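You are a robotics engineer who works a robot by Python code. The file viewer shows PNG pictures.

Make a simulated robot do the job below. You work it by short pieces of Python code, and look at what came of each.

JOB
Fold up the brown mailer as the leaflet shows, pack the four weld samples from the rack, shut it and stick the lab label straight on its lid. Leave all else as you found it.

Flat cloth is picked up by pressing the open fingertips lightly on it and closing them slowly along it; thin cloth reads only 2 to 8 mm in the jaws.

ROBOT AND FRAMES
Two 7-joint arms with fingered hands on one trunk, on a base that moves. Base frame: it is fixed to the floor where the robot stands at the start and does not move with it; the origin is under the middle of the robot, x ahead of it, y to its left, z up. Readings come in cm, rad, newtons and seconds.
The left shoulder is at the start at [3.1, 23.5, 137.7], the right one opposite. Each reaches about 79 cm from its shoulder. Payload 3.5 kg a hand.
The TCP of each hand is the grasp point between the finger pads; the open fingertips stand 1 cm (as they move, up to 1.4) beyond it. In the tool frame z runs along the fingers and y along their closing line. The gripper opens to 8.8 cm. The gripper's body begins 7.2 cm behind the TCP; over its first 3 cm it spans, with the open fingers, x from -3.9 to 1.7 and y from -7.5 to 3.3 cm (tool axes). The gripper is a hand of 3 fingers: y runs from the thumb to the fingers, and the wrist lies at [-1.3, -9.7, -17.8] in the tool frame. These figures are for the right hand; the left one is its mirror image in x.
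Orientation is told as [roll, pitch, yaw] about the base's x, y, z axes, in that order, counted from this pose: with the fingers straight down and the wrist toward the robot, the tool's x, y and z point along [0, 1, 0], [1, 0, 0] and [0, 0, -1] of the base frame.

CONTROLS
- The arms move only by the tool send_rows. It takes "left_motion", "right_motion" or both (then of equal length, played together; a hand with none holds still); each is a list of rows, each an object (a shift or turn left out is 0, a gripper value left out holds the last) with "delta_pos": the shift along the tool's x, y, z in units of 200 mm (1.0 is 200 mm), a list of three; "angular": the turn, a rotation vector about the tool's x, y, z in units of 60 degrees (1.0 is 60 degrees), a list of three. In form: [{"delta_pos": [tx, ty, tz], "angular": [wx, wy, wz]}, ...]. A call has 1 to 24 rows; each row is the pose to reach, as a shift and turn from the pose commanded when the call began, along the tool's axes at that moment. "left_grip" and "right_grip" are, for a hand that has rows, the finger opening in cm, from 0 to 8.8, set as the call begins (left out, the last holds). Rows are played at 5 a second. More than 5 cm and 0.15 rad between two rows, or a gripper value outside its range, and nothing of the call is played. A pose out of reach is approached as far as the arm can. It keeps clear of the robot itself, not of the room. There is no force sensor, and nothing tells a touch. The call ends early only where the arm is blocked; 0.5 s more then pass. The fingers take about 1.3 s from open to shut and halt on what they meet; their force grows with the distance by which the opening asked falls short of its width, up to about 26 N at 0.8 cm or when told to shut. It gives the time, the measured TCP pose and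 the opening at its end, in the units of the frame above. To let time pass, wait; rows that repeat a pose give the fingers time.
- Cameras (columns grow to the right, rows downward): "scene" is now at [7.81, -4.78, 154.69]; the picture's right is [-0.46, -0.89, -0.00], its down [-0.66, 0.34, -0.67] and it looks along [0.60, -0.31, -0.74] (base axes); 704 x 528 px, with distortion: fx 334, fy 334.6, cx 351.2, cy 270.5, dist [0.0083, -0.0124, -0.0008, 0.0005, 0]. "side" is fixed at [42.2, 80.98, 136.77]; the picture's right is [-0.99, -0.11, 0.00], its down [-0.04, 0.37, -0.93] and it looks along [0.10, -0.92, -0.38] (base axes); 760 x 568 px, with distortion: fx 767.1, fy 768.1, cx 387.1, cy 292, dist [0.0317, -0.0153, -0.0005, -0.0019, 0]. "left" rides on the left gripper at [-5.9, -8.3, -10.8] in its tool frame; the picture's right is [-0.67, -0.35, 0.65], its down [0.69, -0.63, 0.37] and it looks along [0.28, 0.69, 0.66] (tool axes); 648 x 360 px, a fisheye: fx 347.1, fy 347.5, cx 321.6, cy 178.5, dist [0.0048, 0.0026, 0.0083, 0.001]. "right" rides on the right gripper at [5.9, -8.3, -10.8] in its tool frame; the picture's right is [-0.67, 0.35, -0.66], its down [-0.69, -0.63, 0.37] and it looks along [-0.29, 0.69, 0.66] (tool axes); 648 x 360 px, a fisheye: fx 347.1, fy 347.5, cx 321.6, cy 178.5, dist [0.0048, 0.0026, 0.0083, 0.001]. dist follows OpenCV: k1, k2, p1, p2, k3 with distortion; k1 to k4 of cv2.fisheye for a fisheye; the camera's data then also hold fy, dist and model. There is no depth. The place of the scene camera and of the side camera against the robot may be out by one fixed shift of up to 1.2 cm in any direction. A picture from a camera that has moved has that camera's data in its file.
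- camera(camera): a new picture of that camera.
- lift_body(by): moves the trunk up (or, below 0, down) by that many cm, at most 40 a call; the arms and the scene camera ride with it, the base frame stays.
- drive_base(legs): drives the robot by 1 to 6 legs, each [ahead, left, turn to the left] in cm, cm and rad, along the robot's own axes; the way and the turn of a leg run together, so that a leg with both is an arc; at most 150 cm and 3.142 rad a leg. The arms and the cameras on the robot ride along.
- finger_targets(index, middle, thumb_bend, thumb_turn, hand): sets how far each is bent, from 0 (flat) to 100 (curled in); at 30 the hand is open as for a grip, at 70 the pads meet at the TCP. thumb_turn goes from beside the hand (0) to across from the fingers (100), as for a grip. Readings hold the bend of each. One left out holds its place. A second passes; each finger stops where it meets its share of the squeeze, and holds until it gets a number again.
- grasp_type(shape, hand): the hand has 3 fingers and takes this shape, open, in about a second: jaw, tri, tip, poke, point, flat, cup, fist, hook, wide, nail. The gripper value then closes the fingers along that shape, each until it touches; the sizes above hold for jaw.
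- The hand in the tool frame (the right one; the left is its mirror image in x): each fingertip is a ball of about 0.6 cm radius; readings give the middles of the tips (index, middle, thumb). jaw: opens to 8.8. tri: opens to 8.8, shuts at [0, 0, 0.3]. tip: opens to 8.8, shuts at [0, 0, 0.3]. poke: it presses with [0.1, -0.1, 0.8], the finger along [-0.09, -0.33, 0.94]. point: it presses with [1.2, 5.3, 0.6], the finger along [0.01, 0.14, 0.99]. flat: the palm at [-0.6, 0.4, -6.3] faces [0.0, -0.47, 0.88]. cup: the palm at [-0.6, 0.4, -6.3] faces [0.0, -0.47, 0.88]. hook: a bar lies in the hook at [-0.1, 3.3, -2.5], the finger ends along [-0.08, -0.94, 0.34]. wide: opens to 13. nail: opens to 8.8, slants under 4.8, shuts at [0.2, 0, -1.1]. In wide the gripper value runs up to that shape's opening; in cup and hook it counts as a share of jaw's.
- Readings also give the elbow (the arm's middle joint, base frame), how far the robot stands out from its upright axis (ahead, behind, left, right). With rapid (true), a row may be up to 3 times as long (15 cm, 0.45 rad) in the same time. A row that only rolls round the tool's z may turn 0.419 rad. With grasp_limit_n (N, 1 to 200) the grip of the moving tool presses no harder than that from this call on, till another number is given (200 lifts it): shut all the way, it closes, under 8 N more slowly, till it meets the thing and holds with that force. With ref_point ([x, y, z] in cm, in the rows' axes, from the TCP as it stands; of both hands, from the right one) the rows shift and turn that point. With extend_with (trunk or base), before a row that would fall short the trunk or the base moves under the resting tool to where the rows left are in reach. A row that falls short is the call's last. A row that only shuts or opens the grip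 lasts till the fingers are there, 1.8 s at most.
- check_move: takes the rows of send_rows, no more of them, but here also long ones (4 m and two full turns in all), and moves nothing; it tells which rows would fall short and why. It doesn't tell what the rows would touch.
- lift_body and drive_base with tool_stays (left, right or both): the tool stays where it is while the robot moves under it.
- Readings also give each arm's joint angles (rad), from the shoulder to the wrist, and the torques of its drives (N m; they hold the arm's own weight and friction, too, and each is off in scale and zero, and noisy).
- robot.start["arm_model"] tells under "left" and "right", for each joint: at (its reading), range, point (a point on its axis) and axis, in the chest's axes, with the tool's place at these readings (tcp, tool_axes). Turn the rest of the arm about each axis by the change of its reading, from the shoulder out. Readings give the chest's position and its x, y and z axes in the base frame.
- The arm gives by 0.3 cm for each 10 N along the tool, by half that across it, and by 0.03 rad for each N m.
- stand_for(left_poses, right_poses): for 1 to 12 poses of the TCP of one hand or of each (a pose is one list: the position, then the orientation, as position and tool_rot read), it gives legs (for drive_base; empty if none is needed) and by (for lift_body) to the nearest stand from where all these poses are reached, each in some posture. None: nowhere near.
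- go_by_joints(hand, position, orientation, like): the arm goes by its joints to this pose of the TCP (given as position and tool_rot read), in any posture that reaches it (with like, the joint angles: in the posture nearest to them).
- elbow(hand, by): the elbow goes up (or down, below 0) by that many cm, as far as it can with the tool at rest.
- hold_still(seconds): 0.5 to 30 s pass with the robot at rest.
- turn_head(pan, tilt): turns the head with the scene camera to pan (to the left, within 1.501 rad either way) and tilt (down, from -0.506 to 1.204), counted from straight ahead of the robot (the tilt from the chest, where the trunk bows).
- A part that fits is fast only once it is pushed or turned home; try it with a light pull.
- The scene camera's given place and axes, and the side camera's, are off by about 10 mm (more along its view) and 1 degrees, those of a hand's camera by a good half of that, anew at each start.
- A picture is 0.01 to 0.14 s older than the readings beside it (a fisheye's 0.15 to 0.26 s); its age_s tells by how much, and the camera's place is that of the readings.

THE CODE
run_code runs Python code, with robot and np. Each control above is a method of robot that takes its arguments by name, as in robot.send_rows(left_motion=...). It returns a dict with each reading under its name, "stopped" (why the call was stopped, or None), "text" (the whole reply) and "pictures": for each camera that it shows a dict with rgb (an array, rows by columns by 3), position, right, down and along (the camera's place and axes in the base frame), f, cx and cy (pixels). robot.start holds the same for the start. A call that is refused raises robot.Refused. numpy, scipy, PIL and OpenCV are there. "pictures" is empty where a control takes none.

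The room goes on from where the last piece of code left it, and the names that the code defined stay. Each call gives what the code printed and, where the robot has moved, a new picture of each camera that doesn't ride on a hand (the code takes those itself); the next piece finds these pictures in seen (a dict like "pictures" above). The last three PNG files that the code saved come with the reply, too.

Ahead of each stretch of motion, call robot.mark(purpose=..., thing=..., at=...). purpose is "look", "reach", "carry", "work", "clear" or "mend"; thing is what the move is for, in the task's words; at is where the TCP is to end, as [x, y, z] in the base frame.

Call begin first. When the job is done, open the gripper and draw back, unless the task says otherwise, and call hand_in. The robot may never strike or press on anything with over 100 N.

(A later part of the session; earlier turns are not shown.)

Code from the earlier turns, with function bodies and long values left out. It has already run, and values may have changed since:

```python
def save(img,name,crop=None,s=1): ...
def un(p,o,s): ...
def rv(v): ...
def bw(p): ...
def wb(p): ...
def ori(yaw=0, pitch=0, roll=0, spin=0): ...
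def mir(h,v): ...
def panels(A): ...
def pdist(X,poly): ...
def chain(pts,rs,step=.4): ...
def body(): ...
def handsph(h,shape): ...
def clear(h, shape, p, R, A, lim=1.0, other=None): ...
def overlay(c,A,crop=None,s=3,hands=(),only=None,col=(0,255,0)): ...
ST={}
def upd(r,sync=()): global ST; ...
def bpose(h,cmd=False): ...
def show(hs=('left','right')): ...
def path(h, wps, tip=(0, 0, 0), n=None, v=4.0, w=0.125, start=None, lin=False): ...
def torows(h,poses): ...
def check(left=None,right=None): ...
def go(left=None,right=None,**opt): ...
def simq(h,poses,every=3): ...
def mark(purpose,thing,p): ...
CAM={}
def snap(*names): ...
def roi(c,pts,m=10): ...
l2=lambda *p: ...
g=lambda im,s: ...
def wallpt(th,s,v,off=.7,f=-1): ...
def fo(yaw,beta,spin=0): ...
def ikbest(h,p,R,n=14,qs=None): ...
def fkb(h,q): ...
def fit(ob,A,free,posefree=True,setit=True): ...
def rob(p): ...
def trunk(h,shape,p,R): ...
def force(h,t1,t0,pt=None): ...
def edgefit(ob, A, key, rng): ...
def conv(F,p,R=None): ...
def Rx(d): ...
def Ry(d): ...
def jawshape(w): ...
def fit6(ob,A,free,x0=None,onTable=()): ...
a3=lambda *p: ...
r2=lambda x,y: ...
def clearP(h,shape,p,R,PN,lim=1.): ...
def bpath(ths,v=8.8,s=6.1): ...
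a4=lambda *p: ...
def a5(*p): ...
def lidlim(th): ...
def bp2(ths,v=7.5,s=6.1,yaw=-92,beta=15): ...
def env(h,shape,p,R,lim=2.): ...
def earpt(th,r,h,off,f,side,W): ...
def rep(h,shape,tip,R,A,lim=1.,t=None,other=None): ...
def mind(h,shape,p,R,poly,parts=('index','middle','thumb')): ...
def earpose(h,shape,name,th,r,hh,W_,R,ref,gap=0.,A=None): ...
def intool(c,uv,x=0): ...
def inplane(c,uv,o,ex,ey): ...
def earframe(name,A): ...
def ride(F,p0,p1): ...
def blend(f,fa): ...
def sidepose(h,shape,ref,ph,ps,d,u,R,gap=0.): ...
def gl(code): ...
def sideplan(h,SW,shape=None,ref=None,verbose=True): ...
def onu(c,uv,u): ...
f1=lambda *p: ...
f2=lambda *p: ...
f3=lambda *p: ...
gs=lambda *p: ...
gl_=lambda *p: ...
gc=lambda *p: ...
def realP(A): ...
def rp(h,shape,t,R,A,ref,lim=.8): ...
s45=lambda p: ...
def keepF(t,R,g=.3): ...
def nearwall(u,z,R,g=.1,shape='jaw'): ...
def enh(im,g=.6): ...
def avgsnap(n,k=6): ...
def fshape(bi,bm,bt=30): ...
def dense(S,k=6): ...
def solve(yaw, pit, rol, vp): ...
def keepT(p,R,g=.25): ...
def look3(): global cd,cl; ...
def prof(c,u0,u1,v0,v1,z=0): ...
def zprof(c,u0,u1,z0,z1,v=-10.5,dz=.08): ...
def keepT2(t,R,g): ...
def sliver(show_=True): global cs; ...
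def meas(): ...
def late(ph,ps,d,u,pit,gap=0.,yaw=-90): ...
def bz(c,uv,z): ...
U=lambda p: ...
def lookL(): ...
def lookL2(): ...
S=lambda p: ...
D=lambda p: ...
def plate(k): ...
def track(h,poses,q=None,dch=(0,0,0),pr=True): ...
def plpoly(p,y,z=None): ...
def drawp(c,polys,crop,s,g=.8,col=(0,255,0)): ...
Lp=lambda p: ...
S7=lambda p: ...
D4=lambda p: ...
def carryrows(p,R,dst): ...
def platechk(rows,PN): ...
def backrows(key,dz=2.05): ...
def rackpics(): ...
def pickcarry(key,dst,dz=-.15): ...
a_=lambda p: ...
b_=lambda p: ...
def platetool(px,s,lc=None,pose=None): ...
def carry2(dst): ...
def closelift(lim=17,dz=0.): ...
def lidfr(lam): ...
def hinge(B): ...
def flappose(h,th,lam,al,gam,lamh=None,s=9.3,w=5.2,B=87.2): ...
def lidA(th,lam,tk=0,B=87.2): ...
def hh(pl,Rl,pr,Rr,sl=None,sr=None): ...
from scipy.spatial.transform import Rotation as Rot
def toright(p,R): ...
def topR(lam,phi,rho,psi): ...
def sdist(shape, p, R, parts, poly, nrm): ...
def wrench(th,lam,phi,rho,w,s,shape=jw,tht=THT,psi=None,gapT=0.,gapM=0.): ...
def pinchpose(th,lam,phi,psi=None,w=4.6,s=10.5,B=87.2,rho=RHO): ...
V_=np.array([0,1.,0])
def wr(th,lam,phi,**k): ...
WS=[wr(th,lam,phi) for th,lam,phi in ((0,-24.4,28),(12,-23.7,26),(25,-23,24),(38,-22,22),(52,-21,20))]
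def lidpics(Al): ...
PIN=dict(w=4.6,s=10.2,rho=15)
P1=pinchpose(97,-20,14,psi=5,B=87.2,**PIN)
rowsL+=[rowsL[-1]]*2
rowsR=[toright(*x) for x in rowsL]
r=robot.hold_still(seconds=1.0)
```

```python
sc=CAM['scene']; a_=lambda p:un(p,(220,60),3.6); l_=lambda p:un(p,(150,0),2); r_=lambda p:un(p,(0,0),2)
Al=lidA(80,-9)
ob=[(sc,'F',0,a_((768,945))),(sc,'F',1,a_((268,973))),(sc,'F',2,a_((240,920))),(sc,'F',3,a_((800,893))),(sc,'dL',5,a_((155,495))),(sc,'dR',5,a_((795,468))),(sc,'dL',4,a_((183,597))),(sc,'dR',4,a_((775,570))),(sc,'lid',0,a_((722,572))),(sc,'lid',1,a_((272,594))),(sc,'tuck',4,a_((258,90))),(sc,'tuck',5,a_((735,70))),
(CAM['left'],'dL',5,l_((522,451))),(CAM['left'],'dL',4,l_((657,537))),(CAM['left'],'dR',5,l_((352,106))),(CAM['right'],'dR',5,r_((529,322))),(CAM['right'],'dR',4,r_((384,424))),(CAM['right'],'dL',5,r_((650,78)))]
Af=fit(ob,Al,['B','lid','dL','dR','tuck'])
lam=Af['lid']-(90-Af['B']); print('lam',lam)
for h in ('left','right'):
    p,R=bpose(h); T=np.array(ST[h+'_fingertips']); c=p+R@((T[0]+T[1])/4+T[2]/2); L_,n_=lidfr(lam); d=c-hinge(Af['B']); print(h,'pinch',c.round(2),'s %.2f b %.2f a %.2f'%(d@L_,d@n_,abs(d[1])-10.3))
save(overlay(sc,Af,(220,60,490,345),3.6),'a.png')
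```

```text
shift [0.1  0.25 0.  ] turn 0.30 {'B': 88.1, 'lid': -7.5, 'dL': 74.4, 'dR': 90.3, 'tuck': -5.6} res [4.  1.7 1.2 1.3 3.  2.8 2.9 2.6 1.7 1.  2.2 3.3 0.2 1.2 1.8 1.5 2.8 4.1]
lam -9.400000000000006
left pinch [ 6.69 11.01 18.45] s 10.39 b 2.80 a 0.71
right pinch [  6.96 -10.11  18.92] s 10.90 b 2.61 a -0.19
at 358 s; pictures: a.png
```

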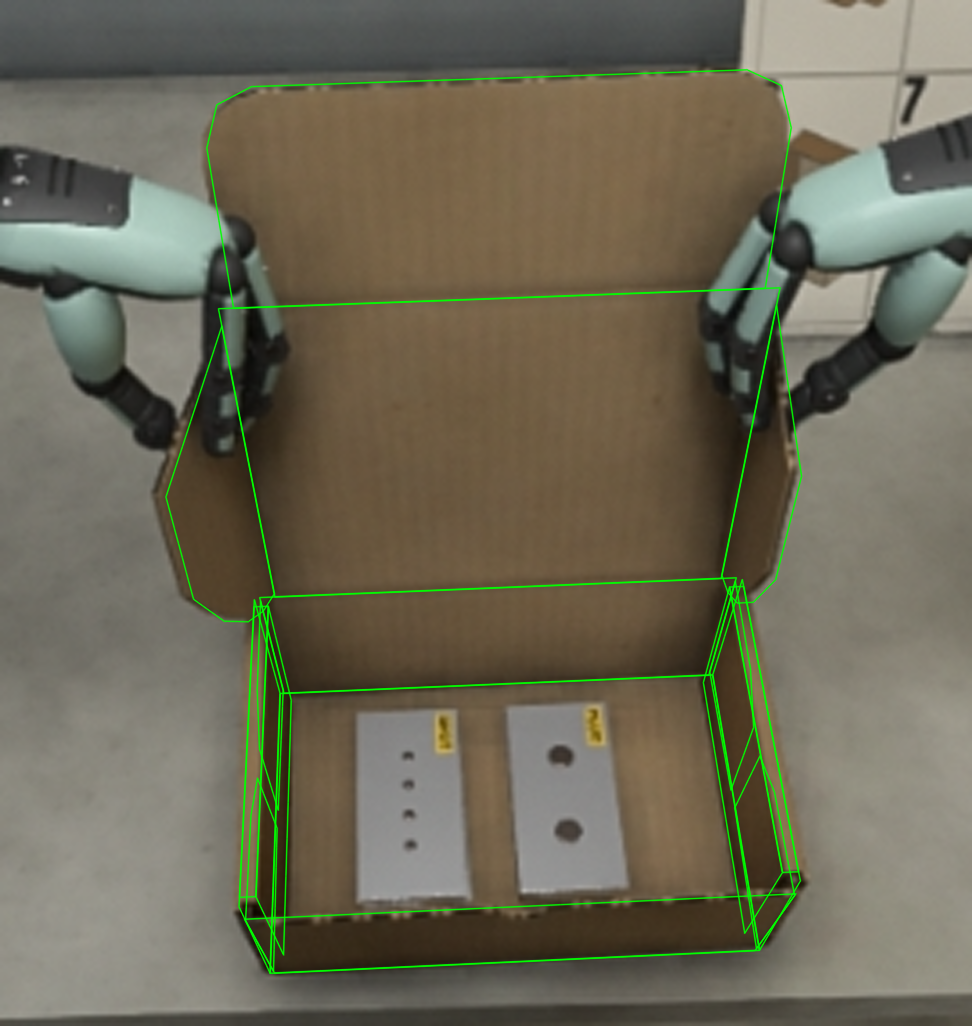

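```python
REF={}
for h in ('left','right'):
    T=np.array(ST[h+'_fingertips']); REF[h]=(T[0]+T[1])/4+T[2]/2
def rotv(ax,deg): return Rot.from_rotvec(np.radians(deg)*np.array(ax,float)).as_matrix()
L_,n_=lidfr(lam); H_=hinge(Af['B']); FW=np.cross(L_,n_)
tg={}
for h,sg,dpsi,ain,b in (('left',1,14,-.75,2.85),('right',-1,3,-.55,2.6)):
    pc,Rc=bpose(h,True); pm,Rm=bpose(h); c=pm+Rm@REF[h]; s=(c-H_)@L_
    ct=H_+s*L_+b*n_+sg*(10.3+ain)*V_
    Rn=rotv(FW,7)@rotv(np.cross(sg*V_,n_),dpsi)@Rc
    tg[h]=(ct-Rn@REF[h]+(pc-pm)*[1,.3,1],Rn); print(h,pc.round(2),tg[h][0].round(2))
rowsL=path('left',[tg['left']+(.4,)],n=5); rowsR=path('right',[tg['right']+(.4,)],n=5)
r=go(rowsL,rowsR); show()
def lidpics2():
    avgsnap('scene',3); snap('side','left','right')
    save(enh(CAM['scene']['rgb'],.8),'a.png',(220,60,490,345),3.6); save(enh(CAM['left']['rgb'],.75),'b.png',(150,0,648,360),2); save(enh(CAM['right']['rgb'],.75),'c.png',(0,0,498,360),2)
lidpics2()
```

```text
left [ 7.04  9.48 18.98] [ 7.25  8.17 18.98]
right [  6.93 -10.05  18.98] [ 6.93 -9.67 18.97]
left wide tcp [ 6.95  8.3  19.  ] err [-0.31  0.13  0.02] 0.005 w 0.18 bend [74.0, 74.0, 60.0, 100.0]
   tips [[6.25, 9.02, 18.87], [7.57, 9.22, 18.77], [6.2, 10.29, 18.27]] tool [[-0.44, -0.9, -0.1], [0.88, -0.71, 0.07], [-0.09, -2.23, 0.18]] 
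   q [0.763, 0.595, -0.328, 2.007, 1.707, -1.628, 0.237] elbow [-12.14  39.57  17.8 ]
right jaw tcp [ 6.62 -9.75 19.04] err [-0.31 -0.08  0.07] 0.007 w 0.59 bend [71.0, 71.0, 67.0, 100.0]
   tips [[6.27, -9.27, 18.96], [7.62, -9.39, 18.96], [6.57, -10.43, 18.83]] tool [[0.42, 0.39, 0.18], [-0.93, 0.46, 0.22], [-0.05, -0.71, 0.03]] 
   q [0.995, 1.084, -0.744, 1.874, 2.196, -1.141, -0.367] elbow [-14.76 -43.49  29.76]
at 360 s; pictures: scene, side, a.png, b.png, c.png
```

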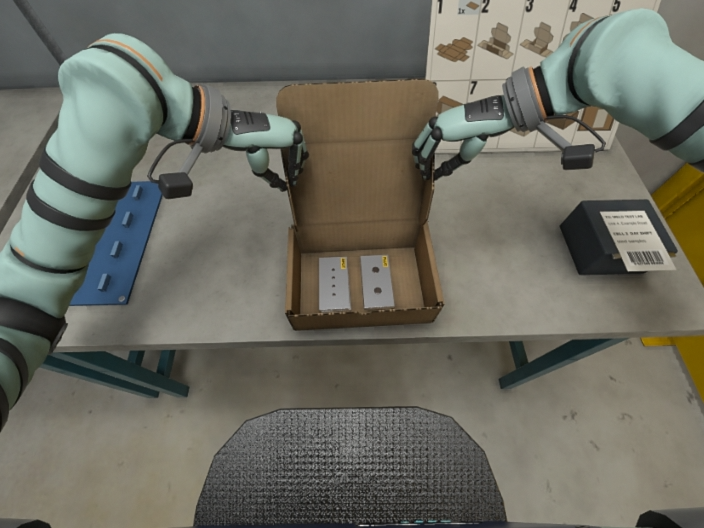

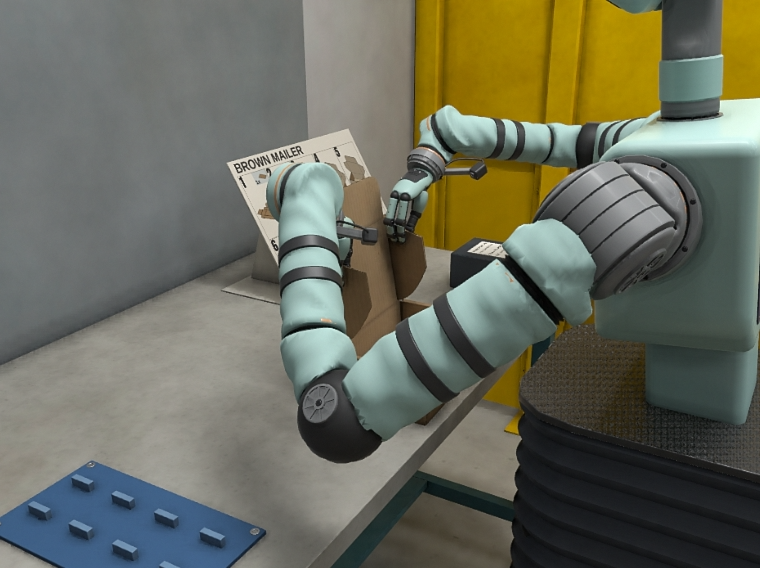

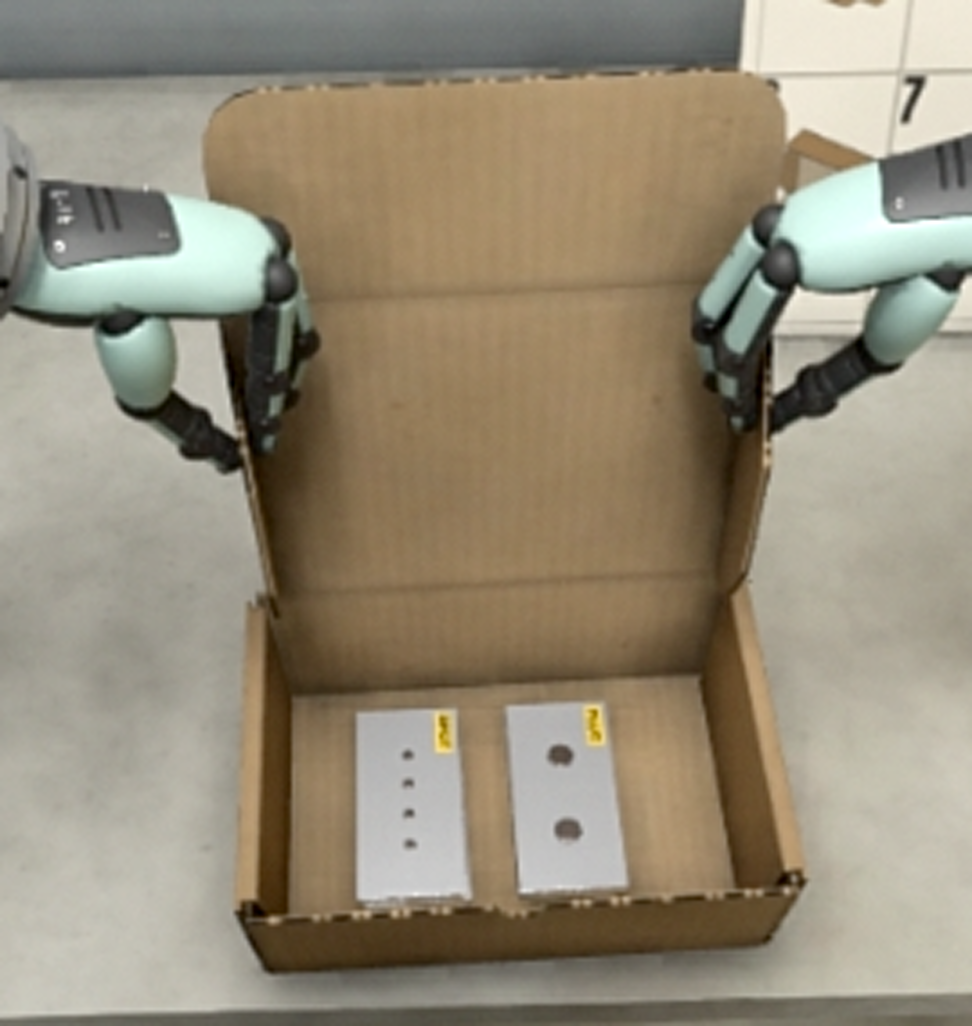

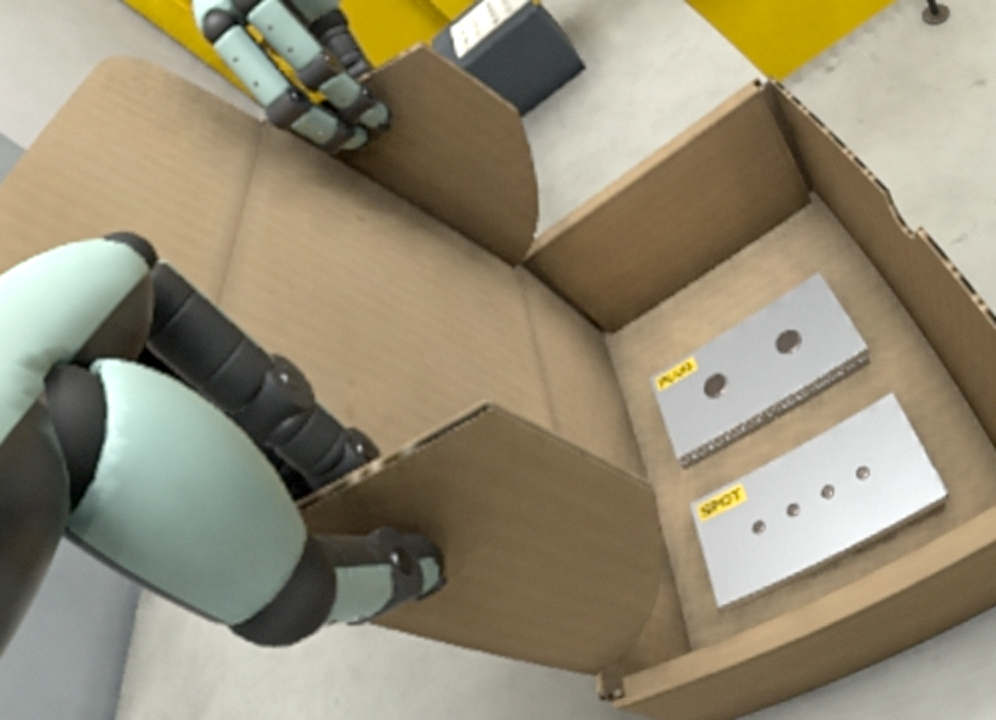

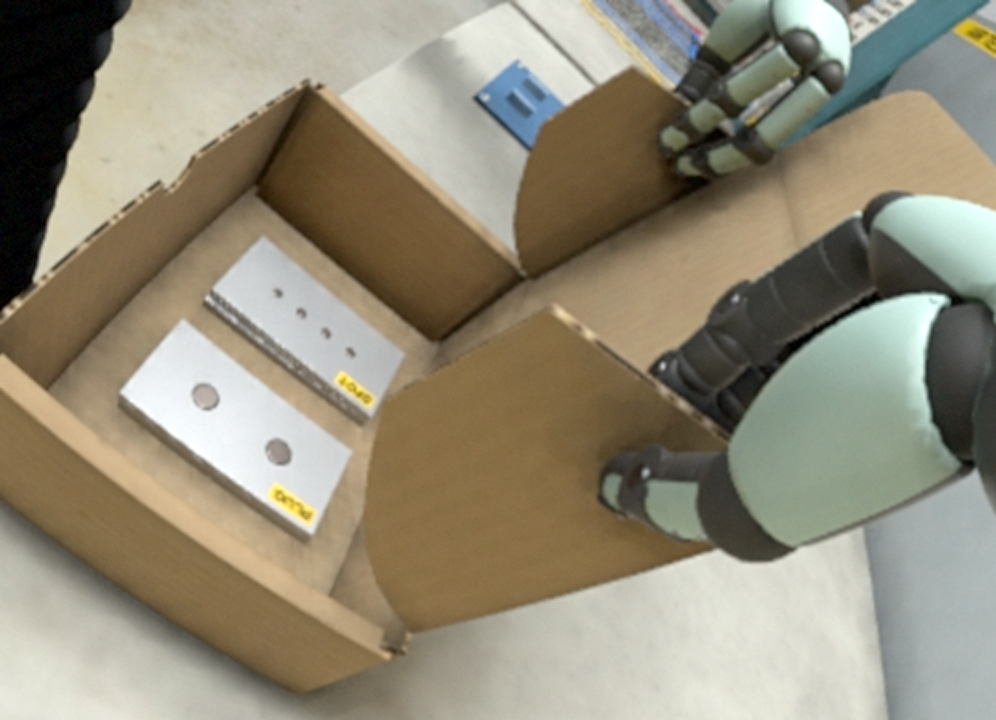

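```python
import inspect
lidpics2()
show()
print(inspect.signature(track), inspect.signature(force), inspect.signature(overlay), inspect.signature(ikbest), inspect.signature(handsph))
print(ST.keys())
```

```text
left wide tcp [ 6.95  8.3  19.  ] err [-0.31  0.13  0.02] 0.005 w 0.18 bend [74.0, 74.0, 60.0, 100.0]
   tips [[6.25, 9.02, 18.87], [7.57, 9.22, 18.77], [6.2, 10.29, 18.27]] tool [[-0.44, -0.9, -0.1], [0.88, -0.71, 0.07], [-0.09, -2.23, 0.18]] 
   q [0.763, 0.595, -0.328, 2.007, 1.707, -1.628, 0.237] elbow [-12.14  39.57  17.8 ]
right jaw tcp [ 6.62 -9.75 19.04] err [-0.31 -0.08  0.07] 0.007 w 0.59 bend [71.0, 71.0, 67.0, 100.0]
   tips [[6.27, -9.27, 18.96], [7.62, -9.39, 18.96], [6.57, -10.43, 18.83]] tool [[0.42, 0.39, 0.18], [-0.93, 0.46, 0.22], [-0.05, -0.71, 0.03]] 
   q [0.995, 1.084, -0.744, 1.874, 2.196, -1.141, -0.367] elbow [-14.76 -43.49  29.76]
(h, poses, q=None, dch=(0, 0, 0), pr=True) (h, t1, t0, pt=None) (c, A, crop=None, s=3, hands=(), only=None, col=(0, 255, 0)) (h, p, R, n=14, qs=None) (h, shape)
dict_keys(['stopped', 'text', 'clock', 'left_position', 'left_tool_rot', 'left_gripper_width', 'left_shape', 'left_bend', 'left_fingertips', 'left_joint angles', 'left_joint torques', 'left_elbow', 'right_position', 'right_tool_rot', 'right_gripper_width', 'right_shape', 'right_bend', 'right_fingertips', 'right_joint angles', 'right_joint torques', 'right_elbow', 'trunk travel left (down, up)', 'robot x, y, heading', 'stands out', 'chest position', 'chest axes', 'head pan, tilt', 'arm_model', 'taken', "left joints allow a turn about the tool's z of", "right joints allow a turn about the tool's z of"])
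at 360 s; pictures: a.png, b.png, c.png
```

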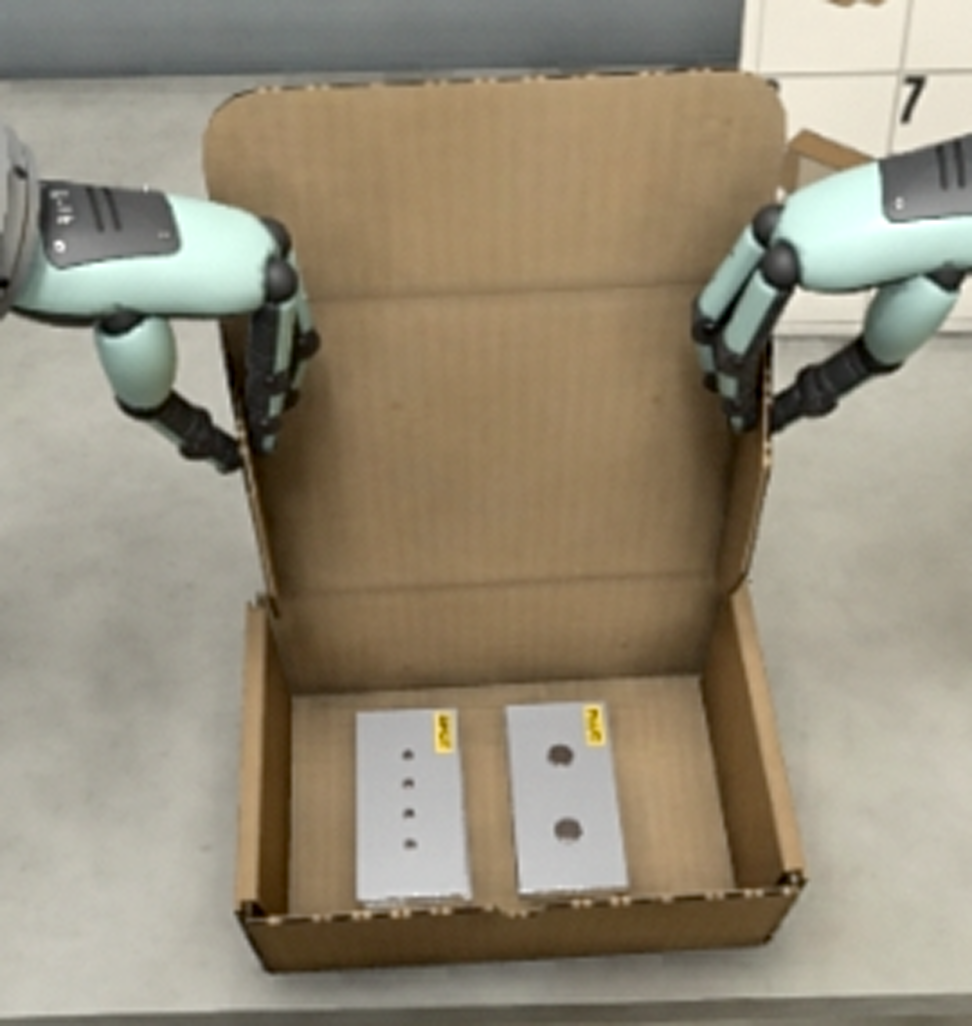

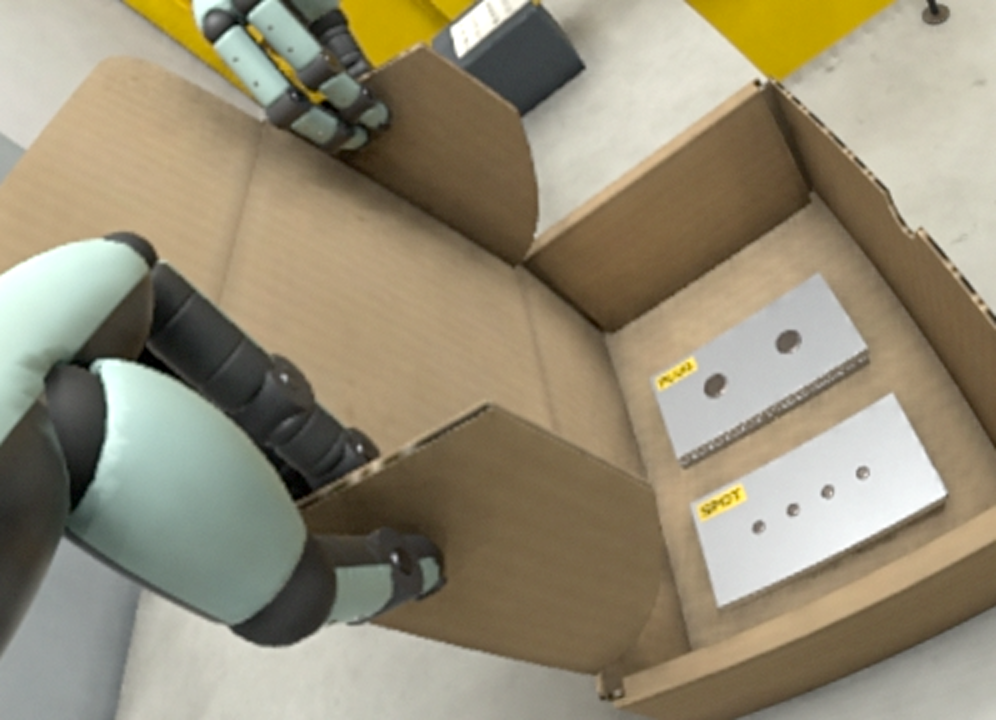

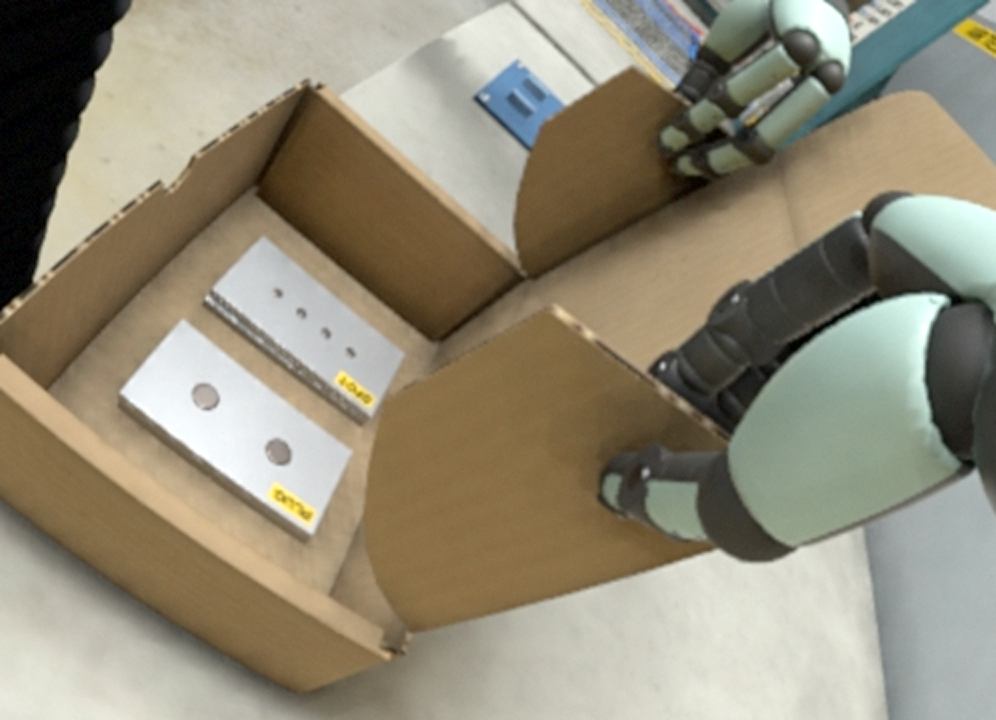

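```python
Ag={**Af,'dL':100,'dR':97}
PN=panels(Ag); print({k:v.shape for k,v in PN.items()}); print(PN['dL'].round(2)); print(PN['lid'].round(2)); print(PN['tuck'].round(2))
im=overlay(CAM['scene'],Ag,(220,60,490,345),3.6,only=['dL','dR','lid','tuck','oL','oR','F']); print(type(im))
```

```text
{'base': (4, 3), 'F': (4, 3), 'B': (4, 3), 'lid': (4, 3), 'tuck': (8, 3), 'eFL': (5, 3), 'eBL': (5, 3), 'dL': (7, 3), 'oL': (4, 3), 'rL': (4, 3), 'iL': (4, 3), 'eFR': (5, 3), 'eBR': (5, 3), 'dR': (7, 3), 'oR': (4, 3), 'rR': (4, 3), 'iR': (4, 3)}
[[ 7.79 10.3   7.94]
 [ 6.47 10.06  8.41]
 [ 5.07  9.78  9.56]
 [ 3.45  9.43 11.85]
 [ 2.14  9.11 15.11]
 [ 2.95  9.11 20.  ]
 [10.01 10.3  21.31]]
[[  7.76 -10.3    7.75]
 [  7.76  10.3    7.75]
 [ 10.12  10.3   22.  ]
 [ 10.12 -10.3   22.  ]]
[[10.12 -9.75 22.  ]
 [10.12  9.75 22.  ]
 [11.54  9.75 27.31]
 [11.88  9.2  28.57]
 [12.01  8.   29.05]
 [12.01 -8.   29.05]
 [11.88 -9.2  28.57]
 [11.54 -9.75 27.31]]
<class 'numpy.ndarray'>
at 360 s; pictures: none, as the robot has not moved
```

```python
from PIL import Image
def ov3(Ag,only=['dL','dR','lid','tuck','oL','oR','F','iL','iR']):
    Image.fromarray(overlay(CAM['scene'],Ag,(220,60,490,345),3.6,only=only)).save('a.png')
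    Image.fromarray(overlay(CAM['left'],Ag,(150,0,648,360),2,only=only)).save('b.png')
    Image.fromarray(overlay(CAM['right'],Ag,(0,0,498,360),2,only=only)).save('c.png')
ov3(Ag)
```

```text
at 360 s; pictures: a.png, b.png, c.png
```

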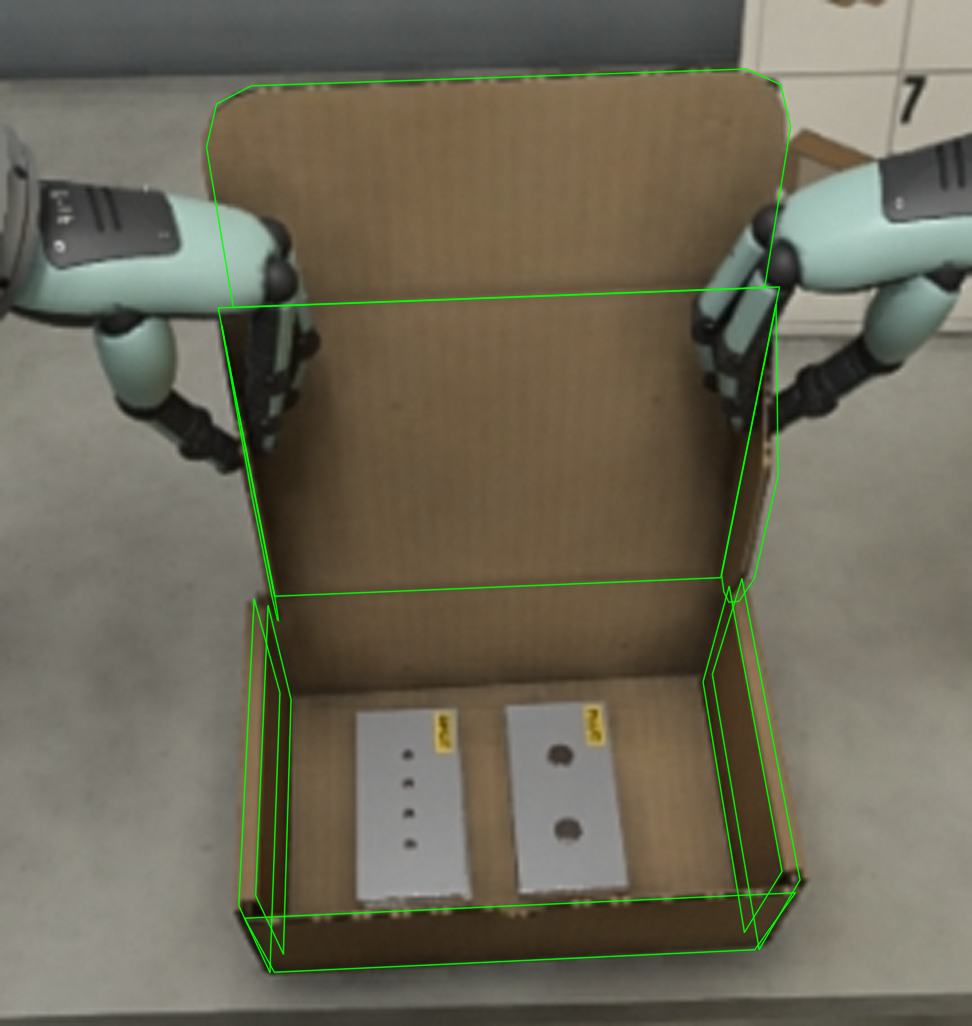

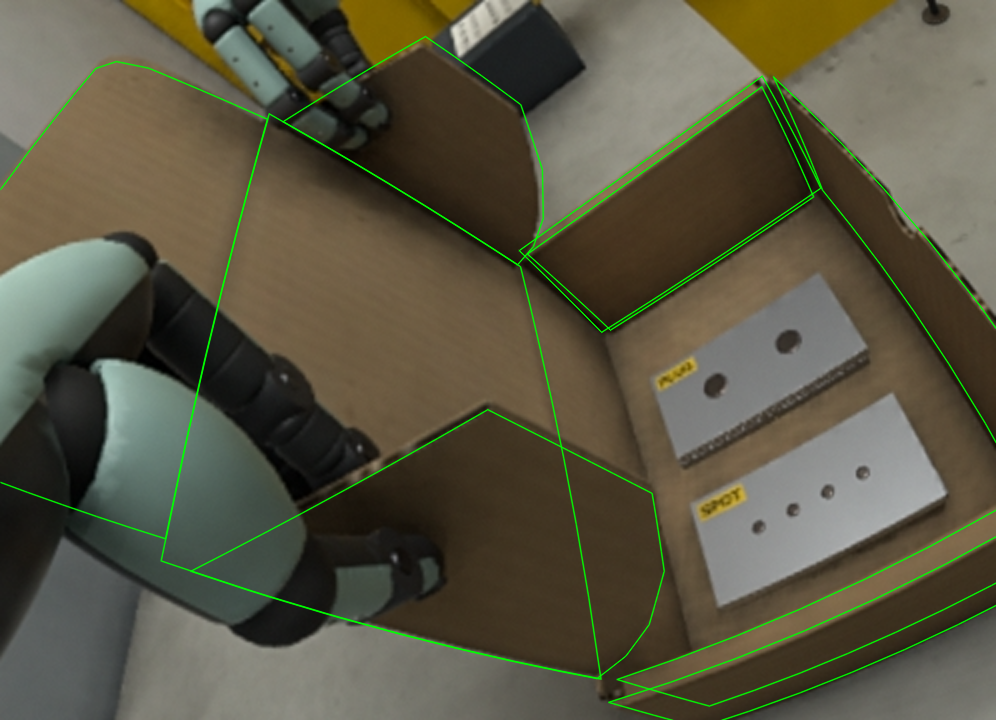

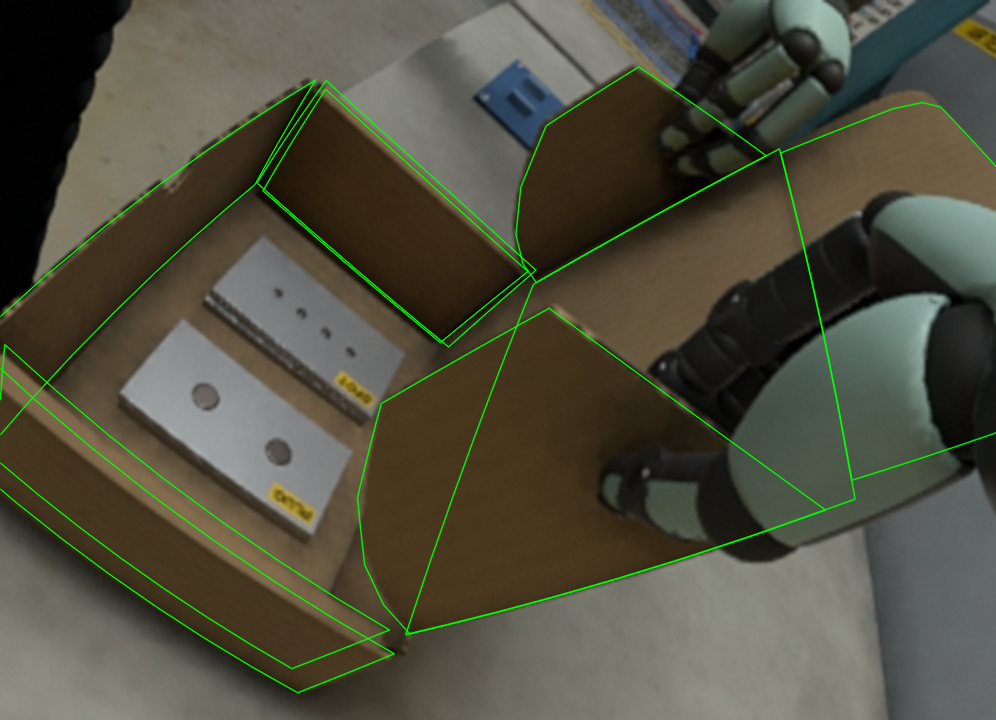

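```python
FW=np.array([0,-1.,0]); lam0=-9.4; B0=88.1
P0={h:bpose(h) for h in ('left','right')}; C0={h:bpose(h,True) for h in ('left','right')}
def Bof(l): return B0+(89.7-B0)*np.clip((l+5)/30,0,1)
def swing(h,l,extra=0):
    p,R=P0[h]; pc,Rc=C0[h]; Q=rotv(FW,l-lam0); 
    ref=p+R@REF[h]; ref2=hinge(Bof(l))+Q@(ref-hinge(B0))
    R2=rotv(FW,extra)@Q@Rc
    return ref2-R2@REF[h]+(pc+Rc@REF[h]-ref),R2
for h in ('left','right'):
    print(h,[ (round(a,2),round(b,2)) for a,b in [j['range'] for j in robot.start['arm_model'][h]['joints']]] if 'joints' in robot.start['arm_model'][h] else robot.start['arm_model'][h].keys())
    ps=[swing(h,l) for l in range(-5,66,5)]
    track(h,ps)
ls=np.linspace(lam0,60,14)[1:]
print(check(left=[swing('left',l) for l in ls],right=[swing('right',l) for l in ls]), ls)
```

```text
left dict_keys(['at', 'range', 'point', 'axis', 'slides', 'tcp', 'tool_axes'])
[ 6.4  8.2 18.9] [ 0.72  0.58 -0.33  2.08  1.61 -1.61  0.21] e 0.00 margin 0.44 elb [-13.  39.  16.]
[ 5.4  8.2 18.7] [ 0.66  0.56 -0.32  2.16  1.53 -1.58  0.18] e 0.00 margin 0.35 elb [-14.  40.  15.]
[ 4.4  8.2 18.4] [ 0.6   0.54 -0.32  2.24  1.43 -1.56  0.13] e 0.00 margin 0.27 elb [-16.  40.  14.]
[ 3.5  8.2 18.1] [ 0.53  0.52 -0.32  2.31  1.33 -1.53  0.07] e 0.00 margin 0.20 elb [-18.  39.  13.]
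[ 2.5  8.2 17.6] [ 0.46  0.5  -0.33  2.37  1.23 -1.48 -0.02] e 0.00 margin 0.14 elb [-20.  39.  11.]
[ 1.6  8.2 17.1] [ 0.37  0.47 -0.34  2.42  1.13 -1.42 -0.12] e 0.00 margin 0.09 elb [-22.  39.  10.]
[ 0.8  8.2 16.6] [ 0.29  0.45 -0.36  2.46  1.02 -1.33 -0.24] e 0.01 margin 0.05 elb [-25.  39.   9.]
[ 0.1  8.2 15.9] [ 0.2   0.43 -0.38  2.48  0.92 -1.22 -0.38] e 0.01 margin 0.03 elb [-28.  38.   8.]
[-0.6  8.2 15.2] [ 0.11  0.43 -0.41  2.49  0.83 -1.09 -0.52] e 0.01 margin 0.02 elb [-31.  38.   8.]
[-1.2  8.2 14.4] [ 0.03  0.43 -0.44  2.48  0.75 -0.94 -0.67] e 0.01 margin 0.03 elb [-33.  39.   8.]
[-1.8  8.2 13.6] [-0.03  0.45 -0.48  2.46  0.67 -0.77 -0.82] e 0.01 margin 0.05 elb [-35.  39.   8.]
[-2.3  8.2 12.8] [-0.09  0.47 -0.52  2.43  0.61 -0.59 -0.95] e 0.00 margin 0.08 elb [-37.  40.   8.]
[-2.7  8.2 11.9] [-0.12  0.51 -0.56  2.39  0.55 -0.4  -1.08] e 0.00 margin 0.13 elb [-38.  41.   9.]
[-3.   8.2 10.9] [-0.13  0.54 -0.6   2.33  0.48 -0.22 -1.19] e 0.00 margin 0.18 elb [-38.  41.   9.]
[-3.2  8.2 10. ] [-0.13  0.57 -0.65  2.26  0.42 -0.05 -1.28] e 0.00 margin 0.25 elb [-38.  42.  10.]
right dict_keys(['at', 'range', 'point', 'axis', 'slides', 'tcp', 'tool_axes'])
[ 6.1 -9.7 18.8] [ 0.94  1.12 -0.71  1.96  2.11 -1.07 -0.4 ] e 0.00 margin 0.56 elb [-16. -44.  29.]
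[ 5.1 -9.7 18.6] [ 0.88  1.15 -0.68  2.05  2.01 -0.99 -0.42] e 0.00 margin 0.47 elb [-17. -45.  29.]
[ 4.1 -9.7 18.3] [ 0.81  1.17 -0.66  2.13  1.89 -0.91 -0.43] e 0.00 margin 0.38 elb [-19. -46.  29.]
[ 3.1 -9.7 17.9] [ 0.74  1.19 -0.63  2.21  1.77 -0.84 -0.44] e 0.00 margin 0.30 elb [-20. -46.  28.]
[ 2.2 -9.7 17.5] [ 0.67  1.21 -0.61  2.28  1.63 -0.77 -0.45] e 0.00 margin 0.23 elb [-21. -47.  28.]
[ 1.4 -9.7 17. ] [ 0.58  1.21 -0.58  2.34  1.48 -0.71 -0.45] e 0.00 margin 0.17 elb [-23. -47.  27.]
[ 0.5 -9.7 16.4] [ 0.49  1.2  -0.56  2.39  1.33 -0.66 -0.46] e 0.00 margin 0.12 elb [-24. -47.  26.]
[-0.2 -9.7 15.7] [ 0.4   1.17 -0.53  2.43  1.19 -0.62 -0.5 ] e 0.00 margin 0.09 elb [-26. -47.  24.]
[-0.9 -9.7 14.9] [ 0.3   1.14 -0.51  2.45  1.06 -0.57 -0.56] e 0.00 margin 0.06 elb [-28. -47.  22.]
[-1.5 -9.7 14.2] [ 0.21  1.1  -0.5   2.46  0.94 -0.51 -0.64] e 0.01 margin 0.05 elb [-30. -47.  21.]
[-2.  -9.7 13.3] [ 0.13  1.06 -0.51  2.45  0.84 -0.43 -0.74] e 0.01 margin 0.06 elb [-32. -46.  20.]
[-2.4 -9.7 12.4] [ 0.06  1.03 -0.53  2.43  0.74 -0.33 -0.85] e 0.01 margin 0.08 elb [-34. -46.  19.]
[-2.8 -9.7 11.5] [ 0.01  1.01 -0.56  2.4   0.64 -0.21 -0.96] e 0.01 margin 0.11 elb [-35. -45.  18.]
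[-3.1 -9.7 10.6] [-0.02  0.99 -0.59  2.36  0.55 -0.09 -1.07] e 0.00 margin 0.15 elb [-36. -45.  18.]
[-3.3 -9.7  9.6] [-0.04  0.97 -0.63  2.3   0.46  0.04 -1.16] e 0.00 margin 0.21 elb [-37. -45.  17.]
check n=13: every row is in reach
left fingertips at the last pose, as now bent (base frame): [[49.6, -15.7, 90.6], [50.2, -15.8, 91.8], [50.5, -14.8, 90.3]]
right fingertips at the last pose, as now bent (base frame): [[43.0, -32.6, 90.6], [43.3, -32.9, 91.8], [42.8, -33.8, 90.7]]
{'stopped': None, 'text': 'every row is in reach\nleft fingertips at the last pose, as now bent (base frame): [[49.6, -15.7, 90.6], [50.2, -15.8, 91.8], [50.5, -14.8, 90.3]]\nright fingertips at the last pose, as now bent (base frame): [[43.0, -32.6, 90.6], [43.3, -32.9, 91.8], [42.8, -33.8, 90.7]]', 'every row is in reach': '', 'left fingertips at the last pose, as now bent (base frame)': [[49.6, -15.7, 90.6], [50.2, -15.8, 91.8], [50.5, -14.8, 90.3]], 'right fingertips at the last pose, as now bent (base frame)': [[43.0, -32.6, 90.6], [43.3, -32.9, 91.8], [42.8, -33.8, 90.7]], 'pictures': {}} [-4.06  1.28  6.62 11.95 17.29 22.63 27.97 33.31 38.65 43.98 49.32 54.66 60.  ]
at 360 s; pictures: scene, side
```

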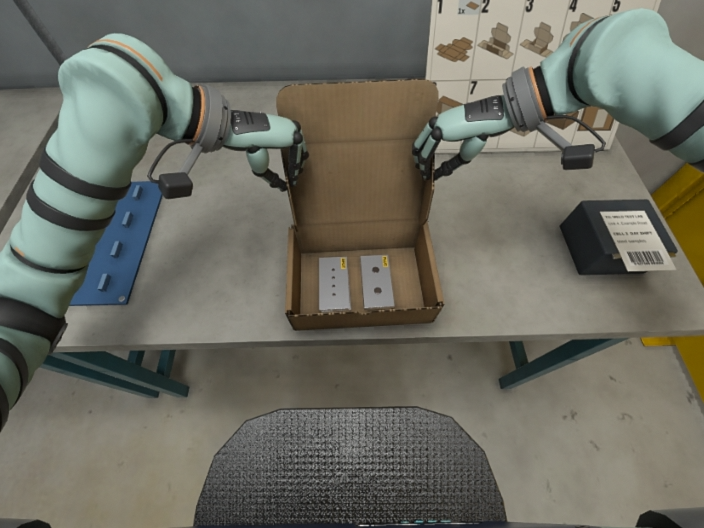

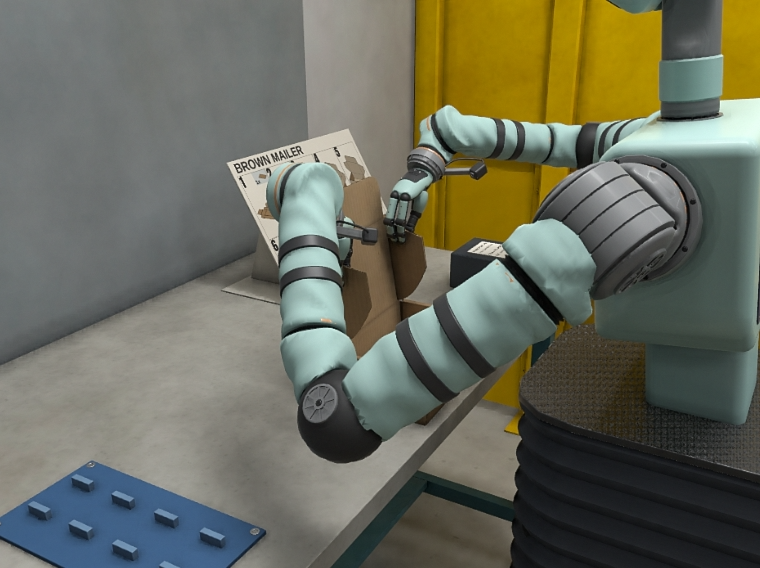

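```python
ls=np.linspace(lam0,27,10)[1:]
mark('work','mailer lid: swing forward, dust flaps into the box',swing('right',27)[0])
r=go(left=[swing('left',l) for l in ls],right=[swing('right',l) for l in ls])
show(); lidpics2()
```

```text
left wide tcp [ 0.28  8.41 16.38] err [-0.23  0.24  0.08] 0.002 w 0.31 bend [75.0, 74.0, 60.0, 100.0]
   tips [[-0.21, 9.12, 15.85], [0.92, 9.33, 16.56], [0.17, 10.38, 15.41]] tool [[-0.44, -0.9, -0.1], [0.88, -0.71, 0.07], [-0.01, -2.19, 0.17]] 
   q [0.237, 0.445, -0.353, 2.477, 0.995, -1.286, -0.304] elbow [-26.93  38.55   8.71]
right jaw tcp [ 0.13 -9.76 16.1 ] err [-0.1  -0.09  0.01] 0.006 w 0.43 bend [71.0, 71.0, 68.0, 100.0]
   tips [[-0.11, -9.25, 15.75], [0.98, -9.4, 16.63], [0.24, -10.38, 15.76]] tool [[0.47, 0.39, 0.24], [-0.93, 0.46, 0.22], [0.03, -0.7, 0.16]] 
   q [0.457, 1.178, -0.543, 2.407, 1.265, -0.654, -0.464] elbow [-25.48 -47.65  24.64]
at 362 s; pictures: scene, side, a.png, b.png, c.png
```

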